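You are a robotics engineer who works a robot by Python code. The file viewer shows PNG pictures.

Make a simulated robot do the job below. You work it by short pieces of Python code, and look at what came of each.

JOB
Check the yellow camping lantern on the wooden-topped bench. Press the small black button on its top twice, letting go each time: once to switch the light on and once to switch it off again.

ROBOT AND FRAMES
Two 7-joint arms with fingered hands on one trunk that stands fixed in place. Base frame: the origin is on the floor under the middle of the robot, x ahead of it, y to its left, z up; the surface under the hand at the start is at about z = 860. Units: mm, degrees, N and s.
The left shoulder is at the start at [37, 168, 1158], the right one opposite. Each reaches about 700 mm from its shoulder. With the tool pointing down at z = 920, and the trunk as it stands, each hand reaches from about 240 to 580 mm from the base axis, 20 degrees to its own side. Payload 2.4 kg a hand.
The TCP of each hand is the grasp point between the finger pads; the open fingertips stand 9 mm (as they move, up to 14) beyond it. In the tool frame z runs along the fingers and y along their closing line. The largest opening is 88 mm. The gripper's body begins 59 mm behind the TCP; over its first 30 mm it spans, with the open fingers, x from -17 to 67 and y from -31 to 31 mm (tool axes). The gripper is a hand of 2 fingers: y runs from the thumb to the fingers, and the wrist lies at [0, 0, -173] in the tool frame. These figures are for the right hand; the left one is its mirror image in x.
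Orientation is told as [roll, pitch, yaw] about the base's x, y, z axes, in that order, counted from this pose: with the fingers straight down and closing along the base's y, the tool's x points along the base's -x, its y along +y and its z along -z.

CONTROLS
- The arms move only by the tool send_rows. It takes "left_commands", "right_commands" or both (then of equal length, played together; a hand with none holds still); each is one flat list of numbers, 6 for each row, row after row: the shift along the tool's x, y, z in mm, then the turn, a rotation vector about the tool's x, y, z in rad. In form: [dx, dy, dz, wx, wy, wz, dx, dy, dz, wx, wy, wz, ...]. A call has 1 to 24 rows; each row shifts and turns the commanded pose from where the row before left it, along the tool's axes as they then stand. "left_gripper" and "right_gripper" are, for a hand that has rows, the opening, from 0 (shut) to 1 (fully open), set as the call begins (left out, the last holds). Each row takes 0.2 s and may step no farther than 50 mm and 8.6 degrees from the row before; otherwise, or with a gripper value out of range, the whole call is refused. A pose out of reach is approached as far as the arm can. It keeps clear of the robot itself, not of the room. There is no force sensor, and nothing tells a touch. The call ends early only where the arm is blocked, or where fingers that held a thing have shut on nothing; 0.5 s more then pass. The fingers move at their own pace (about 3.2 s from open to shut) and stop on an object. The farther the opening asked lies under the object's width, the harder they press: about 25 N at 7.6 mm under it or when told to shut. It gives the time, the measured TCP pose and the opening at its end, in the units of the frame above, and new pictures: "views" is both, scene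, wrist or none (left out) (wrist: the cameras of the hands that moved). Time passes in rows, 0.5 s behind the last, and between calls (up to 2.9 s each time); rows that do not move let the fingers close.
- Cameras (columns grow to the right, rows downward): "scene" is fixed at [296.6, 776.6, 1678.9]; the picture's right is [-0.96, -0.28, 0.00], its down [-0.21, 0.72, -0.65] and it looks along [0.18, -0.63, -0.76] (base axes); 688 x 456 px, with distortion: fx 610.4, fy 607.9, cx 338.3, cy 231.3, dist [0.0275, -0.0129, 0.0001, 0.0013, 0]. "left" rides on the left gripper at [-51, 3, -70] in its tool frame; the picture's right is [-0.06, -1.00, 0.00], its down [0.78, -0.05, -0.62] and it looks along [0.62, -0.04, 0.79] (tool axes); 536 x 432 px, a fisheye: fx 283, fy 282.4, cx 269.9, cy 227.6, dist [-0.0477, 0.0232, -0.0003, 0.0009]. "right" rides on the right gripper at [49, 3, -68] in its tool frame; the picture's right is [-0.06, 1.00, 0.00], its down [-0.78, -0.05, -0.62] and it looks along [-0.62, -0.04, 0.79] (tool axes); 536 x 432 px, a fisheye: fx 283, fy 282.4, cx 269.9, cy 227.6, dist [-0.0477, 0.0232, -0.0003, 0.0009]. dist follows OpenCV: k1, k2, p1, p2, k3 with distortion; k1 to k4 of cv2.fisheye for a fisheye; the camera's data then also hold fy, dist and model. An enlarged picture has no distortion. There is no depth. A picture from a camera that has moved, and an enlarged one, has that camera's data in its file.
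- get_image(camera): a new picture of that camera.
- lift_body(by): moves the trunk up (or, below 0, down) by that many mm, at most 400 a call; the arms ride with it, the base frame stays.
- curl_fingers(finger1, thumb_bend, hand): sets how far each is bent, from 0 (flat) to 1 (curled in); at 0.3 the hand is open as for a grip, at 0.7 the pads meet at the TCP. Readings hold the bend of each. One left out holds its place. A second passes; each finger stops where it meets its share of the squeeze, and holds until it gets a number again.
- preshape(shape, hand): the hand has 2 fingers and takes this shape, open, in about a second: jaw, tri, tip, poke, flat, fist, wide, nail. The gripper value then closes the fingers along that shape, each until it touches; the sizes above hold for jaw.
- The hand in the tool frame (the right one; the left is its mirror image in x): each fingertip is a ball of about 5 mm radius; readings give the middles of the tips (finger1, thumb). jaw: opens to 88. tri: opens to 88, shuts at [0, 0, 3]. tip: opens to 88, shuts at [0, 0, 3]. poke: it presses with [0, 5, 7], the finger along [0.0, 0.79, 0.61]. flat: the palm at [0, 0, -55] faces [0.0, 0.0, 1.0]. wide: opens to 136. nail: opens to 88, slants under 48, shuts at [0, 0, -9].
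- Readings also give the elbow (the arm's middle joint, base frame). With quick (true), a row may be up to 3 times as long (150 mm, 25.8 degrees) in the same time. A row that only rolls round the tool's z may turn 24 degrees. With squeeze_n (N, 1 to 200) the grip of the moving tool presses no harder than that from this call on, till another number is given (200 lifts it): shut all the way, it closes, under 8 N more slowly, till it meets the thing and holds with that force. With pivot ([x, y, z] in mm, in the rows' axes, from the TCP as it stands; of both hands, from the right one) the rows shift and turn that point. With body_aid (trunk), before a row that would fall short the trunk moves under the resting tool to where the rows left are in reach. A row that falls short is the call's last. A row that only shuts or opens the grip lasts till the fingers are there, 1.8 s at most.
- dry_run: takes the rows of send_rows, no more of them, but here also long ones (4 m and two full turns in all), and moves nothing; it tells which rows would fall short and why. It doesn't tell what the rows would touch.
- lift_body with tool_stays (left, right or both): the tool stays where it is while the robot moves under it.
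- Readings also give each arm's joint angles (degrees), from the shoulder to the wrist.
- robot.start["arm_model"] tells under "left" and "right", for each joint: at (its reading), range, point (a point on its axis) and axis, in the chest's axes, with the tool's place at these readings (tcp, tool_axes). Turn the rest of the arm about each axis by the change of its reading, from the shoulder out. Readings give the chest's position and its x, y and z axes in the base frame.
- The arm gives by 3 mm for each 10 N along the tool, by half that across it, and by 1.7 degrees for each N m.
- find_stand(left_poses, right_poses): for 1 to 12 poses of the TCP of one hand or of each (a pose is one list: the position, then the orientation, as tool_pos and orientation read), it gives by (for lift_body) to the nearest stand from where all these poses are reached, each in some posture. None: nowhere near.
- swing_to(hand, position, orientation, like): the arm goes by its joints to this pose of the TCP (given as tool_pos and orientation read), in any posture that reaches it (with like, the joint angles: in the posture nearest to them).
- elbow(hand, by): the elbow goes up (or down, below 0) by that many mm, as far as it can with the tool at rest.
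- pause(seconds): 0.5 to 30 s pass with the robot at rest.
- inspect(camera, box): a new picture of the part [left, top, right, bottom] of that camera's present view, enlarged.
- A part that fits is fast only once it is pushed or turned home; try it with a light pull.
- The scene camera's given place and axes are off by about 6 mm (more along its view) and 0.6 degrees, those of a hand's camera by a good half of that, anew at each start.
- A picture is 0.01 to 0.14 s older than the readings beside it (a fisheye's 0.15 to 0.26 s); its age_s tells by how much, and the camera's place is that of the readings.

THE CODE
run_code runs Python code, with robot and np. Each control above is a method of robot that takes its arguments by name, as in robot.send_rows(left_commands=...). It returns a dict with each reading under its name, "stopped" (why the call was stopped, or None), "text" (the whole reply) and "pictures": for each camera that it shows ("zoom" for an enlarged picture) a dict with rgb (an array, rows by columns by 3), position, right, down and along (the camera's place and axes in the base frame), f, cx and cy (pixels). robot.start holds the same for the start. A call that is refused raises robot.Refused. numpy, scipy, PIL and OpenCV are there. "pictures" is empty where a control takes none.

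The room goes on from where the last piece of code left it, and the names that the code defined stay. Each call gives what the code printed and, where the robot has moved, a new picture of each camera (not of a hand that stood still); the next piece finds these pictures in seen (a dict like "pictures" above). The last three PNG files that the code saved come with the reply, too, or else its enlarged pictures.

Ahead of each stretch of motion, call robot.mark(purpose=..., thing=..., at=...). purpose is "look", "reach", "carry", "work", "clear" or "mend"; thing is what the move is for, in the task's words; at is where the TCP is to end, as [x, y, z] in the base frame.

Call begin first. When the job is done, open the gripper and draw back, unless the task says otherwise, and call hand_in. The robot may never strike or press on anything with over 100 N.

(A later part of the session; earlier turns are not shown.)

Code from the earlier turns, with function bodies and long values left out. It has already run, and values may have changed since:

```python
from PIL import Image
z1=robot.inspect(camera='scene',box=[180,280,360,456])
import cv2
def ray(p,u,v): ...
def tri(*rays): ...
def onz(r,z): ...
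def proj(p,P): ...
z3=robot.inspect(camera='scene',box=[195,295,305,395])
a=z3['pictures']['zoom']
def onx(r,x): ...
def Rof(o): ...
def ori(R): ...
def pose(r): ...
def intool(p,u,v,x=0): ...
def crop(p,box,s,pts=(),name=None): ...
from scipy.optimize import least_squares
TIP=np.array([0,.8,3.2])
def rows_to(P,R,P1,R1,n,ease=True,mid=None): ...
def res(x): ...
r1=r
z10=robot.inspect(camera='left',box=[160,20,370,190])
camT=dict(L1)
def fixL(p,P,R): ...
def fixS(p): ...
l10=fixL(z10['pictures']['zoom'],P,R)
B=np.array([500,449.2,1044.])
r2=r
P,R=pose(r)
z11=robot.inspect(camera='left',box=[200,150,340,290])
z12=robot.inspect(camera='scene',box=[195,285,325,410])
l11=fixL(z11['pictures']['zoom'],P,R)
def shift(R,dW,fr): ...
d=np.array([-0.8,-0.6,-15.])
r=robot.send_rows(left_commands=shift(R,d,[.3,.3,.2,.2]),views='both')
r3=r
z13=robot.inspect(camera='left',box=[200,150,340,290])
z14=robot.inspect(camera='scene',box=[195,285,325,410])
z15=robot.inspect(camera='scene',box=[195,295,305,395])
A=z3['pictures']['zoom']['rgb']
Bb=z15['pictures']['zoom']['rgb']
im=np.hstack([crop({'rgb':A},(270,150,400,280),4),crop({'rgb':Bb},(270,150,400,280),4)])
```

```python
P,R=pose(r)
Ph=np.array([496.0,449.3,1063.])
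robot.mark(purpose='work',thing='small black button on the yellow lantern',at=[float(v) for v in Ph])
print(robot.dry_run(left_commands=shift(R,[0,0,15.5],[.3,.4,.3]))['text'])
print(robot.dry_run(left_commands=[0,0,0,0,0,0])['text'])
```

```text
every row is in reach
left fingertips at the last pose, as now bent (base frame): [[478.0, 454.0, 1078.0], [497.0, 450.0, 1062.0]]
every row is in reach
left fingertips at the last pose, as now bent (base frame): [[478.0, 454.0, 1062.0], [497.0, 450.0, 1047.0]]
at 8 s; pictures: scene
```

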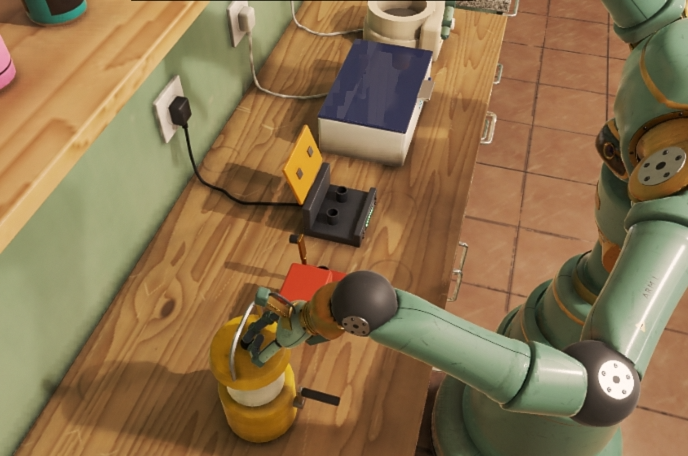

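```python
r=robot.send_rows(left_commands=shift(R,[0,0,15.5],[.3,.4,.3]),views='both')
print(r['text']);r4=r
z16=robot.inspect(camera='scene',box=[195,285,325,410])
g=z16['pictures']['zoom']['rgb'];print(g[390:425,280:360].mean((0,1)),g[380:440,20:150].mean((0,1)))
z17=robot.inspect(camera='left',box=[200,150,340,290])
```

```text
t: 9.5
left_tool_pos: [495.1, 448.1, 1064.5]
left_orientation: [0.0, -50.0, 5.2]
left_opening: 0.0
left_shape: poke
left_bend: [0.81, 0.33]
left_fingertips: [[0.4, 6.9, -22.2], [0.1, -1.4, 4.3]]
left_joint angles: [45.3, 71.2, -21.9, 86.0, -114.0, 59.8, -80.7]
left_elbow: [120.1, 422.0, 1100.4]
right_tool_pos: [352.3, 64.9, 1281.9]
right_orientation: [-0.1, 0.1, 0.0]
right_opening: 88.2
right_shape: jaw
right_bend: [0.3, 0.3]
right_fingertips: [[-0.3, 49.0, 4.4], [-0.7, -50.2, 3.0]]
right_joint angles: [135.3, -2.6, -84.7, 53.2, 123.9, -115.2, -24.3]
right_elbow: [237.4, -124.4, 1335.1]
left joints allow a turn about the tool's z of: [90.0, -290.0]
trunk travel left (down, up): [-388.0, 462.0]
chest position: [20.9, 3.5, 1159.3]
chest axes: [[0.9974, -0.0001, -0.0718], [-0.0001, 1.0, -0.002], [0.0718, 0.002, 0.9974]]
[170.05 147.69 107.84] [94.88 64.76 35.04]
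at 9 s; pictures: scene, left, 032_zoom.png, 033_zoom.png
```

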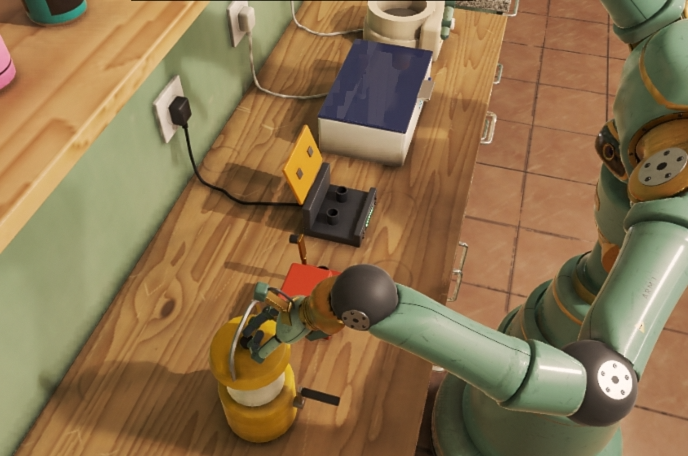

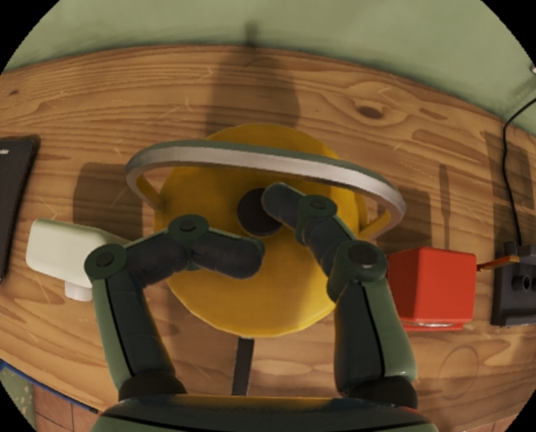

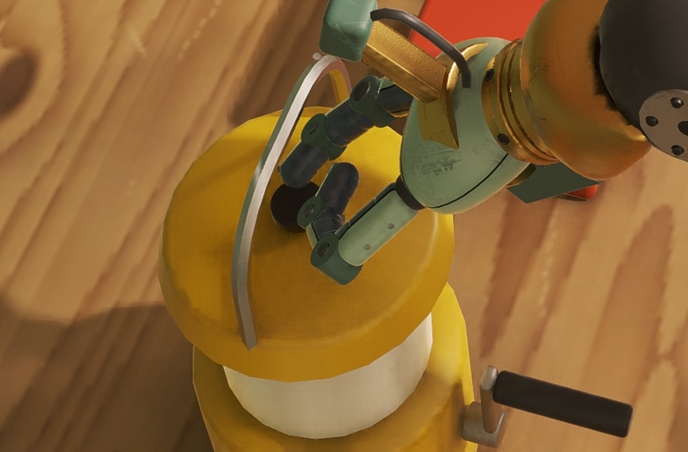

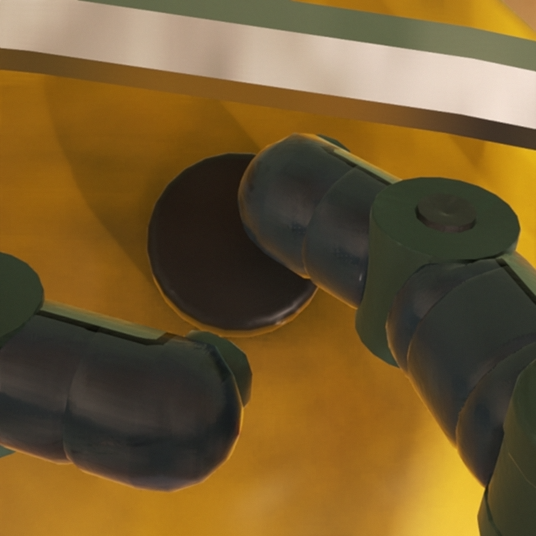

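```python
z18=robot.inspect(camera='scene',box=[180,280,360,456])
z19=robot.inspect(camera='scene',box=[195,295,305,395])
print('px per mm down',proj(a,B-[0,0,1])-proj(a,B))
A=z1['pictures']['zoom']['rgb'];C=z18['pictures']['zoom']['rgb']
Image.fromarray(np.hstack([A[:,150:540],C[:,150:540]])).save('cmp.png')
D=np.abs(z16['pictures']['zoom']['rgb'].astype(int)-z12['pictures']['zoom']['rgb']).clip(0,50)*5
Image.fromarray(D.astype(np.uint8)).save('diff.png')
Image.fromarray(np.hstack([crop(z['pictures']['zoom'],(285,165,380,260),4) for z in (z3,z15,z19)])).save('cmp3.png')
from scipy.ndimage import map_coordinates
def edge(z,angs,c=(331,212)):
    g=z['pictures']['zoom']['rgb'][...,0].astype(float);out=[]
    for t in np.radians(angs):
        rr=np.arange(22,42,.1);v=map_coordinates(g,[c[1]+rr*np.sin(t),c[0]+rr*np.cos(t)],order=1)
        th=(v[:30].mean()+v[-50:-20].mean())/2
        out.append(rr[np.argmax(v>th)])
    return np.array(out)
angs=np.arange(90,210,10)
print(angs)
for z in (z3,z15,z19):print(edge(z,angs))
```

```text
px per mm down [[0.41 1.95]]
[ 90 100 110 120 130 140 150 160 170 180 190 200]
[34.9 35.  35.  34.7 33.5 33.  32.9 33.5 34.1 34.6 35.  34.7]
[36.3 36.6 36.4 36.3 34.7 34.5 34.3 33.7 33.2 32.3 31.3 30. ]
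[33.4 33.8 34.3 33.8 32.8 32.1 32.8 33.4 33.9 34.4 34.7 34.4]
at 9 s; pictures: cmp.png, diff.png, cmp3.png
```

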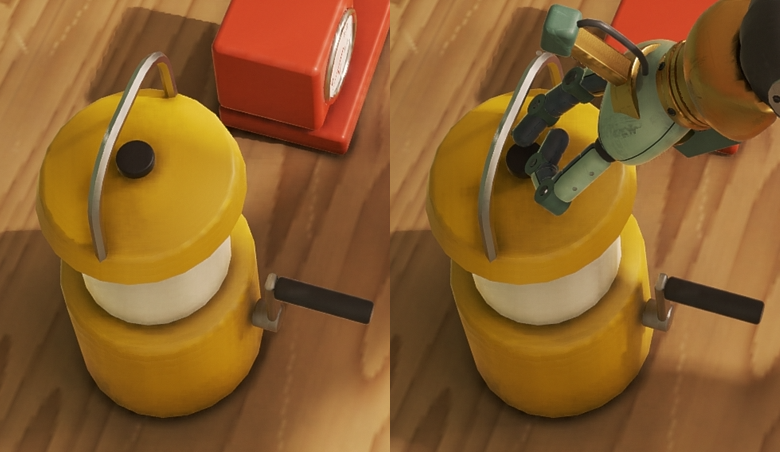

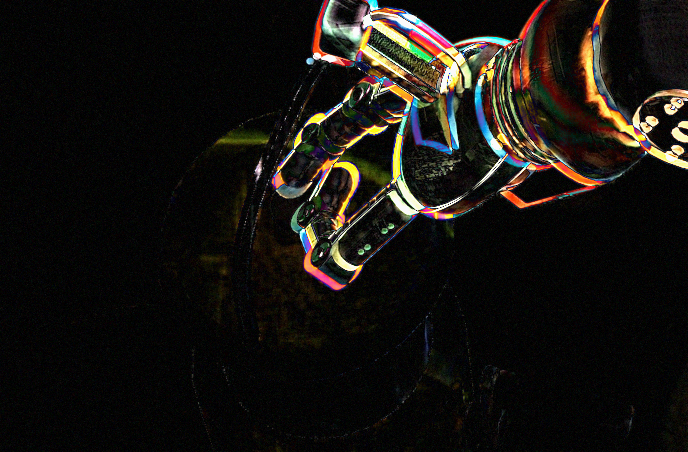

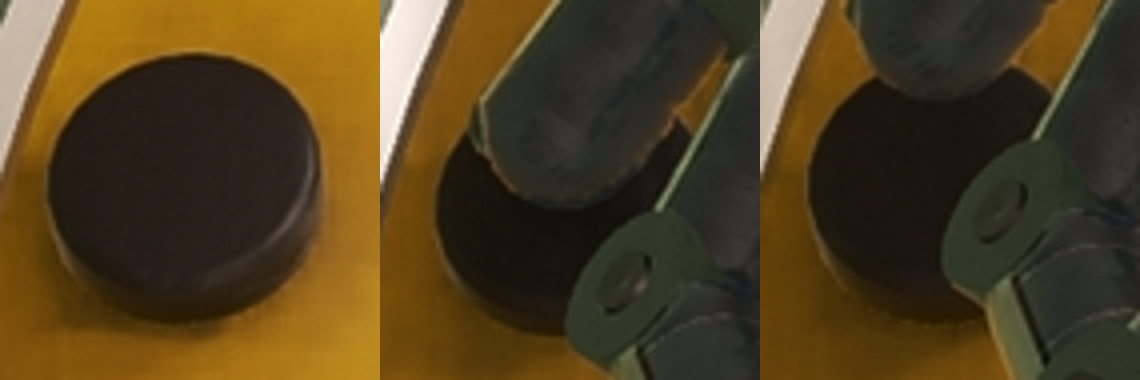

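```python
def outline(z,c,angs,r0=70,r1=115):
    g=cv2.GaussianBlur(z['pictures']['zoom']['rgb'].astype(float),(0,0),1);g=g[...,0]-g[...,2];pts=[]
    for t in np.radians(angs):
        rr=np.arange(r0,r1,.2);v=map_coordinates(g,[c[1]+rr*np.sin(t),c[0]+rr*np.cos(t)],order=1)
        k=np.argmax(np.gradient(v));pts.append((c[0]+rr[k]*np.cos(t),c[1]+rr[k]*np.sin(t)))
    return np.array(pts)
def circ(p,pts,z):
    Q=np.array([onz(ray(p,*q),z) for q in pts])[:,:2]
    f=least_squares(lambda x:np.linalg.norm(Q-x[:2],axis=1)-x[2],[498,450,9],loss='soft_l1',f_scale=.1)
    return f.x,np.abs(f.fun).max().round(2)
ims=[]
for z,rr_,c,an,lim in [(z10,r1,(263,328),np.arange(170,370,5),(25,42)),(z11,r2,(257,257),np.arange(50,230,5),(70,115)),(z13,r3,(232,237),np.arange(60,270,5),(80,115)),(z17,r4,(239,243),np.arange(45,275,5),(75,115))]:
    Pz,Rz=pose(rr_);p=fixL(z['pictures']['zoom'],Pz,Rz);pts=outline(z,c,an,*lim)
    print(p['f'],p['position'],[circ(p,pts,h) for h in (1044,1048)])
    im=p['rgb'].copy()
    for q in pts:cv2.circle(im,(int(round(q[0])),int(round(q[1]))),1,(0,255,0),-1)
    ims.append(im[120:400,120:400])
Image.fromarray(np.hstack(ims)).save('fit.png')
# whole-lantern shift under load
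A=cv2.cvtColor(z19['pictures']['zoom']['rgb'],cv2.COLOR_RGB2GRAY);C=cv2.cvtColor(z15['pictures']['zoom']['rgb'],cv2.COLOR_RGB2GRAY)
pp=np.array([[[272,389]],[[240,410]],[[497,345]],[[568,425]],[[202,385]],[[482,122]]],np.float32)
q,st,_=cv2.calcOpticalFlowPyrLK(A,C,pp,None,winSize=(31,31));print((q-pp)[:,0])
```

```text
530.8 [ 407.92  430.85 1171.96] [(array([500.04, 449.63,   9.15]), np.float64(0.25)), (array([497.16, 449.04,   8.86]), np.float64(0.24))]
1026.8 [ 473.07  450.22 1144.51] [(array([498.19, 450.07,   9.32]), np.float64(2.25)), (array([497.19, 450.07,   8.95]), np.float64(2.16))]
1026.8 [ 471.64  447.27 1135.96] [(array([497.69, 449.46,   9.11]), np.float64(0.06)), (array([496.56, 449.36,   8.72]), np.float64(0.06))]
1026.8 [ 471.44  448.66 1146.67] [(array([498.55, 450.33,   9.49]), np.float64(0.08)), (array([497.49, 450.26,   9.12]), np.float64(0.08))]
[[ 0.24 -0.22]
 [ 0.3   0.16]
 [ 0.35  0.59]
 [-0.05  0.18]
 [ 0.21  0.04]
 [ 1.77 21.11]]
at 9 s; pictures: fit.png
```

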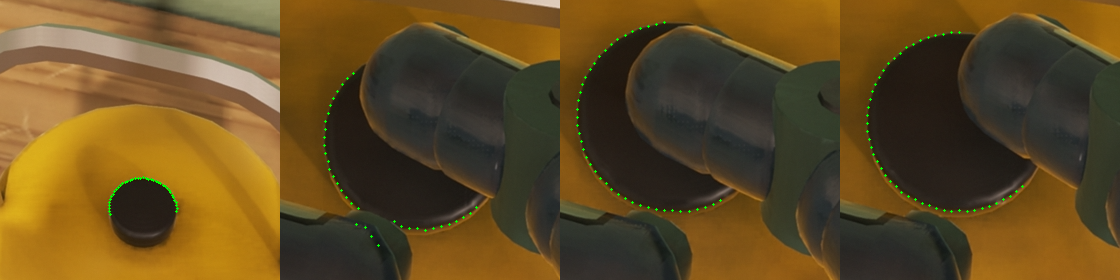

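```python
P,R=pose(r)
d=np.array([0,1.8,-13.5])
robot.mark(purpose='work',thing='small black button on the yellow lantern',at=[float(v) for v in P+d])
rows=shift(R,[0,1.8,-6],[.5,.5])+shift(R,[0,0,-7.5],[.55,.45])
r=robot.send_rows(left_commands=rows,views='both')
print(r['text']);r5=r
z20=robot.inspect(camera='left',box=[200,150,340,290])
z21=robot.inspect(camera='scene',box=[195,295,305,395])
z22=robot.inspect(camera='scene',box=[195,285,325,410])
g=z22['pictures']['zoom']['rgb'];print(g[390:425,280:360].mean((0,1)),g[380:440,20:150].mean((0,1)))
for z in (z19,z15,z21):print(edge(z,angs))
Image.fromarray(np.hstack([crop(z['pictures']['zoom'],(285,165,380,260),4) for z in (z19,z15,z21)])).save('cmp3.png')
Image.fromarray(z20['pictures']['zoom']['rgb']).save('z20.png')
```

```text
t: 10.7
left_tool_pos: [495.3, 450.0, 1053.7]
left_orientation: [0.0, -50.4, 5.2]
left_opening: 0.0
left_shape: poke
left_bend: [0.81, 0.34]
left_fingertips: [[0.4, 6.9, -22.2], [-0.3, 0.6, 3.4]]
left_joint angles: [43.0, 71.5, -21.8, 85.6, -113.7, 57.1, -81.0]
left_elbow: [116.7, 421.7, 1100.3]
right_tool_pos: [352.2, 64.3, 1281.9]
right_orientation: [-0.1, 0.1, 0.0]
right_opening: 88.2
right_shape: jaw
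right_bend: [0.3, 0.3]
right_fingertips: [[-0.3, 49.0, 4.4], [-0.7, -50.2, 3.0]]
right_joint angles: [135.3, -2.9, -84.8, 53.0, 123.9, -115.2, -24.4]
right_elbow: [239.0, -129.1, 1335.4]
left joints allow a turn about the tool's z of: [90.0, -290.0]
trunk travel left (down, up): [-388.0, 462.0]
chest position: [20.6, 1.2, 1159.4]
chest axes: [[0.9975, -0.0003, -0.0714], [0.0002, 1.0, -0.0009], [0.0714, 0.0009, 0.9974]]
[170.19 147.8  107.98] [94.72 64.63 34.92]
[33.4 33.8 34.3 33.8 32.8 32.1 32.8 33.4 33.9 34.4 34.7 34.4]
[36.3 36.6 36.4 36.3 34.7 34.5 34.3 33.7 33.2 32.3 31.3 30. ]
[36.4 36.5 36.4 36.3 34.8 34.7 34.5 33.9 33.3 32.7 31.7 30.6]
at 11 s; pictures: scene, left, cmp3.png, z20.png
```

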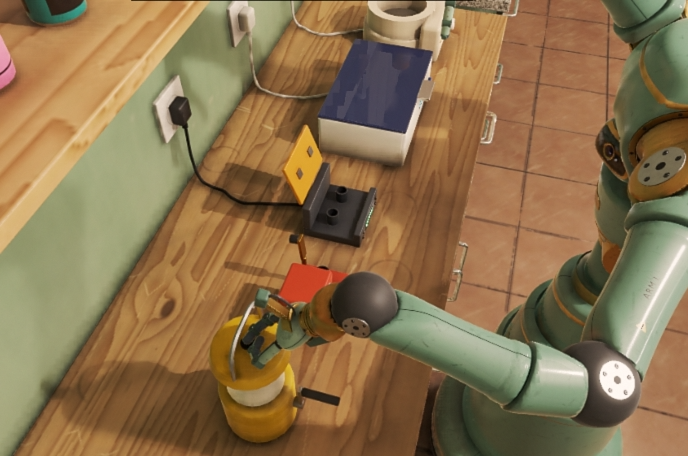

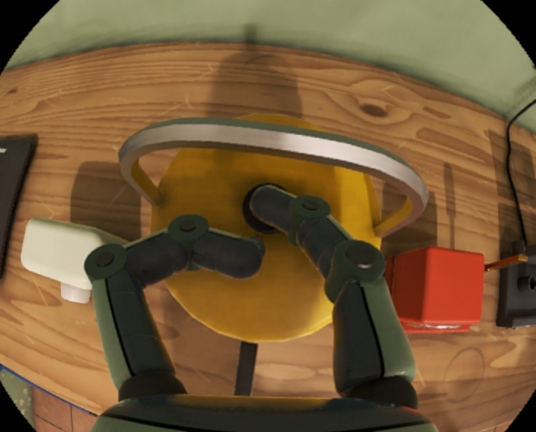

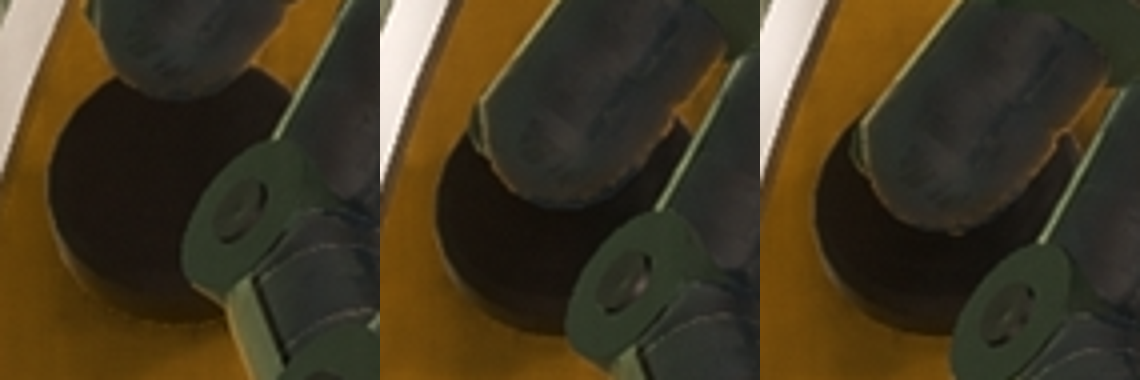

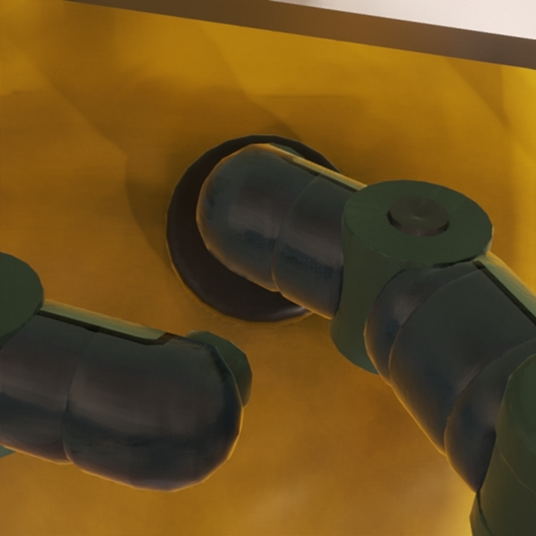

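```python
Pz,Rz=pose(r5);p=fixL(z20['pictures']['zoom'],Pz,Rz);pts=outline(z20,(260,228),np.arange(65,315,5),80,115)
print(p['position'],[circ(p,pts,h) for h in (1044,1048)])
C=cv2.cvtColor(z21['pictures']['zoom']['rgb'],cv2.COLOR_RGB2GRAY)
q,st,_=cv2.calcOpticalFlowPyrLK(A,C,pp,None,winSize=(31,31));print((q-pp)[:,0])
def edge2(z,angs,c=(331,212)):
    g=z['pictures']['zoom']['rgb'].astype(float).sum(2);out=[]
    for t in np.radians(angs):
        rr=np.arange(24,40,.05);v=map_coordinates(g,[c[1]+rr*np.sin(t),c[0]+rr*np.cos(t)],order=3)
        out.append(rr[np.argmax(np.gradient(v))])
    return np.array(out)
an=np.arange(180,208,2);dirs=np.c_[np.cos(np.radians(an)),np.sin(np.radians(an))]
for z in (z15,z21):
    dr=edge2(z,an)-edge2(z19,an);print(dr,np.linalg.lstsq(dirs,dr,rcond=None)[0])
```

```text
[ 471.07  450.51 1135.7 ] [(array([497.8 , 450.04,   9.04]), np.float64(0.1)), (array([496.63, 450.06,   8.64]), np.float64(0.1))]
[[ 0.23  0.19]
 [ 0.16  0.18]
 [ 0.14  0.26]
 [-0.28  0.31]
 [ 0.13  0.1 ]
 [ 2.04 28.72]]
[-2.15 -2.65 -2.95 -3.15 -3.75 -3.8  -3.4  -3.85 -4.1  -4.2  -4.5  -4.75
 -4.9  -4.8 ] [2.46 6.32]
[-1.9  -2.3  -2.65 -2.95 -3.1  -3.45 -3.2  -3.55 -3.85 -3.9  -4.25 -4.5
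 -4.55 -4.5 ] [2.14 6.33]
at 11 s; pictures: none, as the robot has not moved
```

```python
P,R=pose(r)
Pc=P-[0,0,2.7]
Pu=Pc+[0,0,12]
Pe=np.array([385.,432.,1135.])
rows=shift(R,[0,0,12],[.5,.5])+rows_to(Pu,R,Pe,R,7,mid=Pu+[-60,-6,22])
dr=robot.dry_run(left_commands=rows);print(dr['text'])
if 'every row is in reach' in dr['text']:
    robot.mark(purpose='clear',thing='small black button on the yellow lantern',at=[float(v) for v in Pe])
    r=robot.send_rows(left_commands=rows);print(r['stopped'],r['left_tool_pos'])
    if r['stopped'] is None:
        r=robot.preshape(shape='jaw',hand='left');print(r['text'])
z23=robot.inspect(camera='scene',box=[180,280,360,456])
Image.fromarray(np.hstack([z1['pictures']['zoom']['rgb'][:,150:540],z23['pictures']['zoom']['rgb'][:,150:540]])).save('cmp.png')
```

```text
every row is in reach
left fingertips at the last pose, as now bent (base frame): [[369.0, 437.0, 1149.0], [388.0, 433.0, 1132.0]]
None [385.8, 430.8, 1134.6]
t: 13.9
left_tool_pos: [385.8, 430.9, 1134.6]
left_orientation: [0.0, -49.9, 5.3]
left_opening: 87.9
left_shape: jaw
left_bend: [0.31, 0.31]
left_fingertips: [[-0.6, 48.0, 3.6], [-0.6, -49.1, 4.5]]
left_joint angles: [38.4, 114.4, -32.6, 111.1, -85.2, 38.5, -70.1]
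left_elbow: [0.9, 419.5, 1252.7]
right_tool_pos: [352.3, 64.9, 1281.8]
right_orientation: [-0.1, 0.1, 0.0]
right_opening: 88.2
right_shape: jaw
right_bend: [0.3, 0.3]
right_fingertips: [[-0.3, 49.0, 4.4], [-0.7, -50.2, 3.0]]
right_joint angles: [135.2, -2.7, -84.8, 53.0, 123.8, -115.2, -24.5]
right_elbow: [237.7, -128.9, 1336.7]
trunk travel left (down, up): [-388.0, 462.0]
chest position: [19.7, 2.0, 1158.9]
chest axes: [[0.9975, -0.0001, -0.0712], [0.0, 1.0, -0.002], [0.0712, 0.002, 0.9975]]
at 14 s; pictures: scene, left, cmp.png
```

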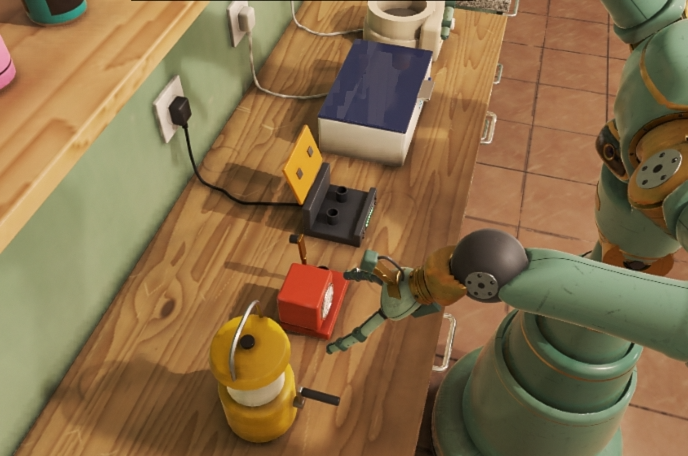

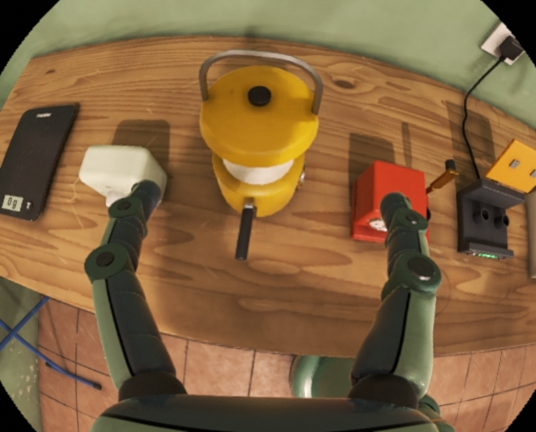

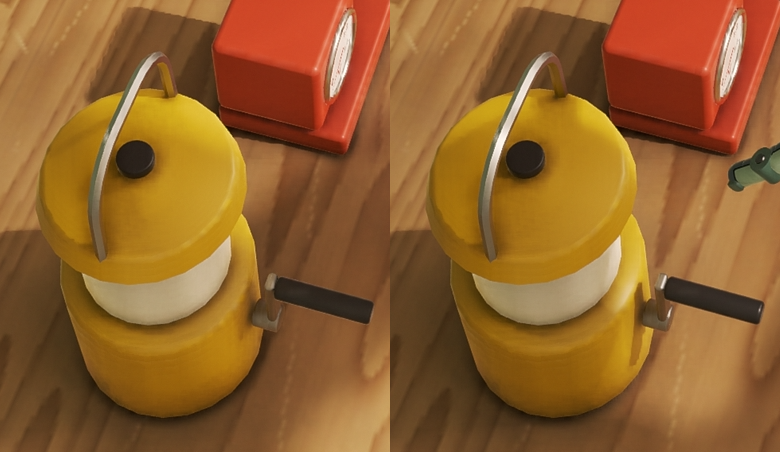

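```python
z24=robot.inspect(camera='scene',box=[195,285,325,410])
for z in (z12,z16,z24):
    g=z['pictures']['zoom']['rgb'];print(g[390:425,280:360].mean((0,1)),g[385:405,250:280].mean((0,1)),g[380:440,20:150].mean((0,1)))
```

```text
[170.   147.59 107.72] [161.5  141.05  96.62] [94.84 64.78 35.01]
[170.05 147.69 107.84] [161.52 140.97  96.68] [94.88 64.76 35.04]
[166.67 145.11 105.98] [158.85 139.51  95.88] [95.05 64.89 35.1 ]
at 14 s; pictures: 047_zoom.png
```

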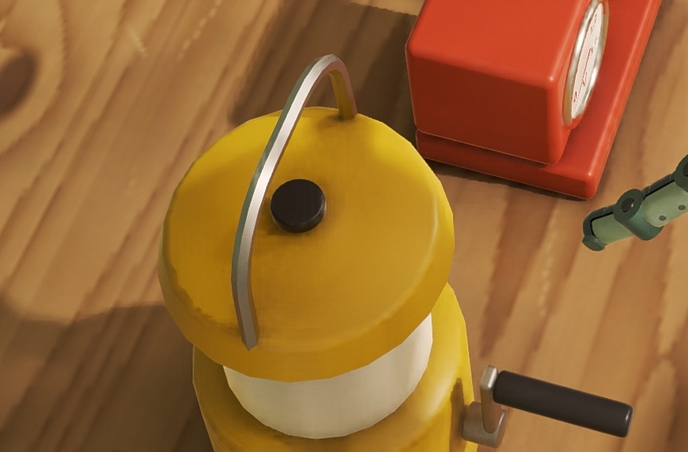

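Request:
hand_in()

```text
Handed in.
```

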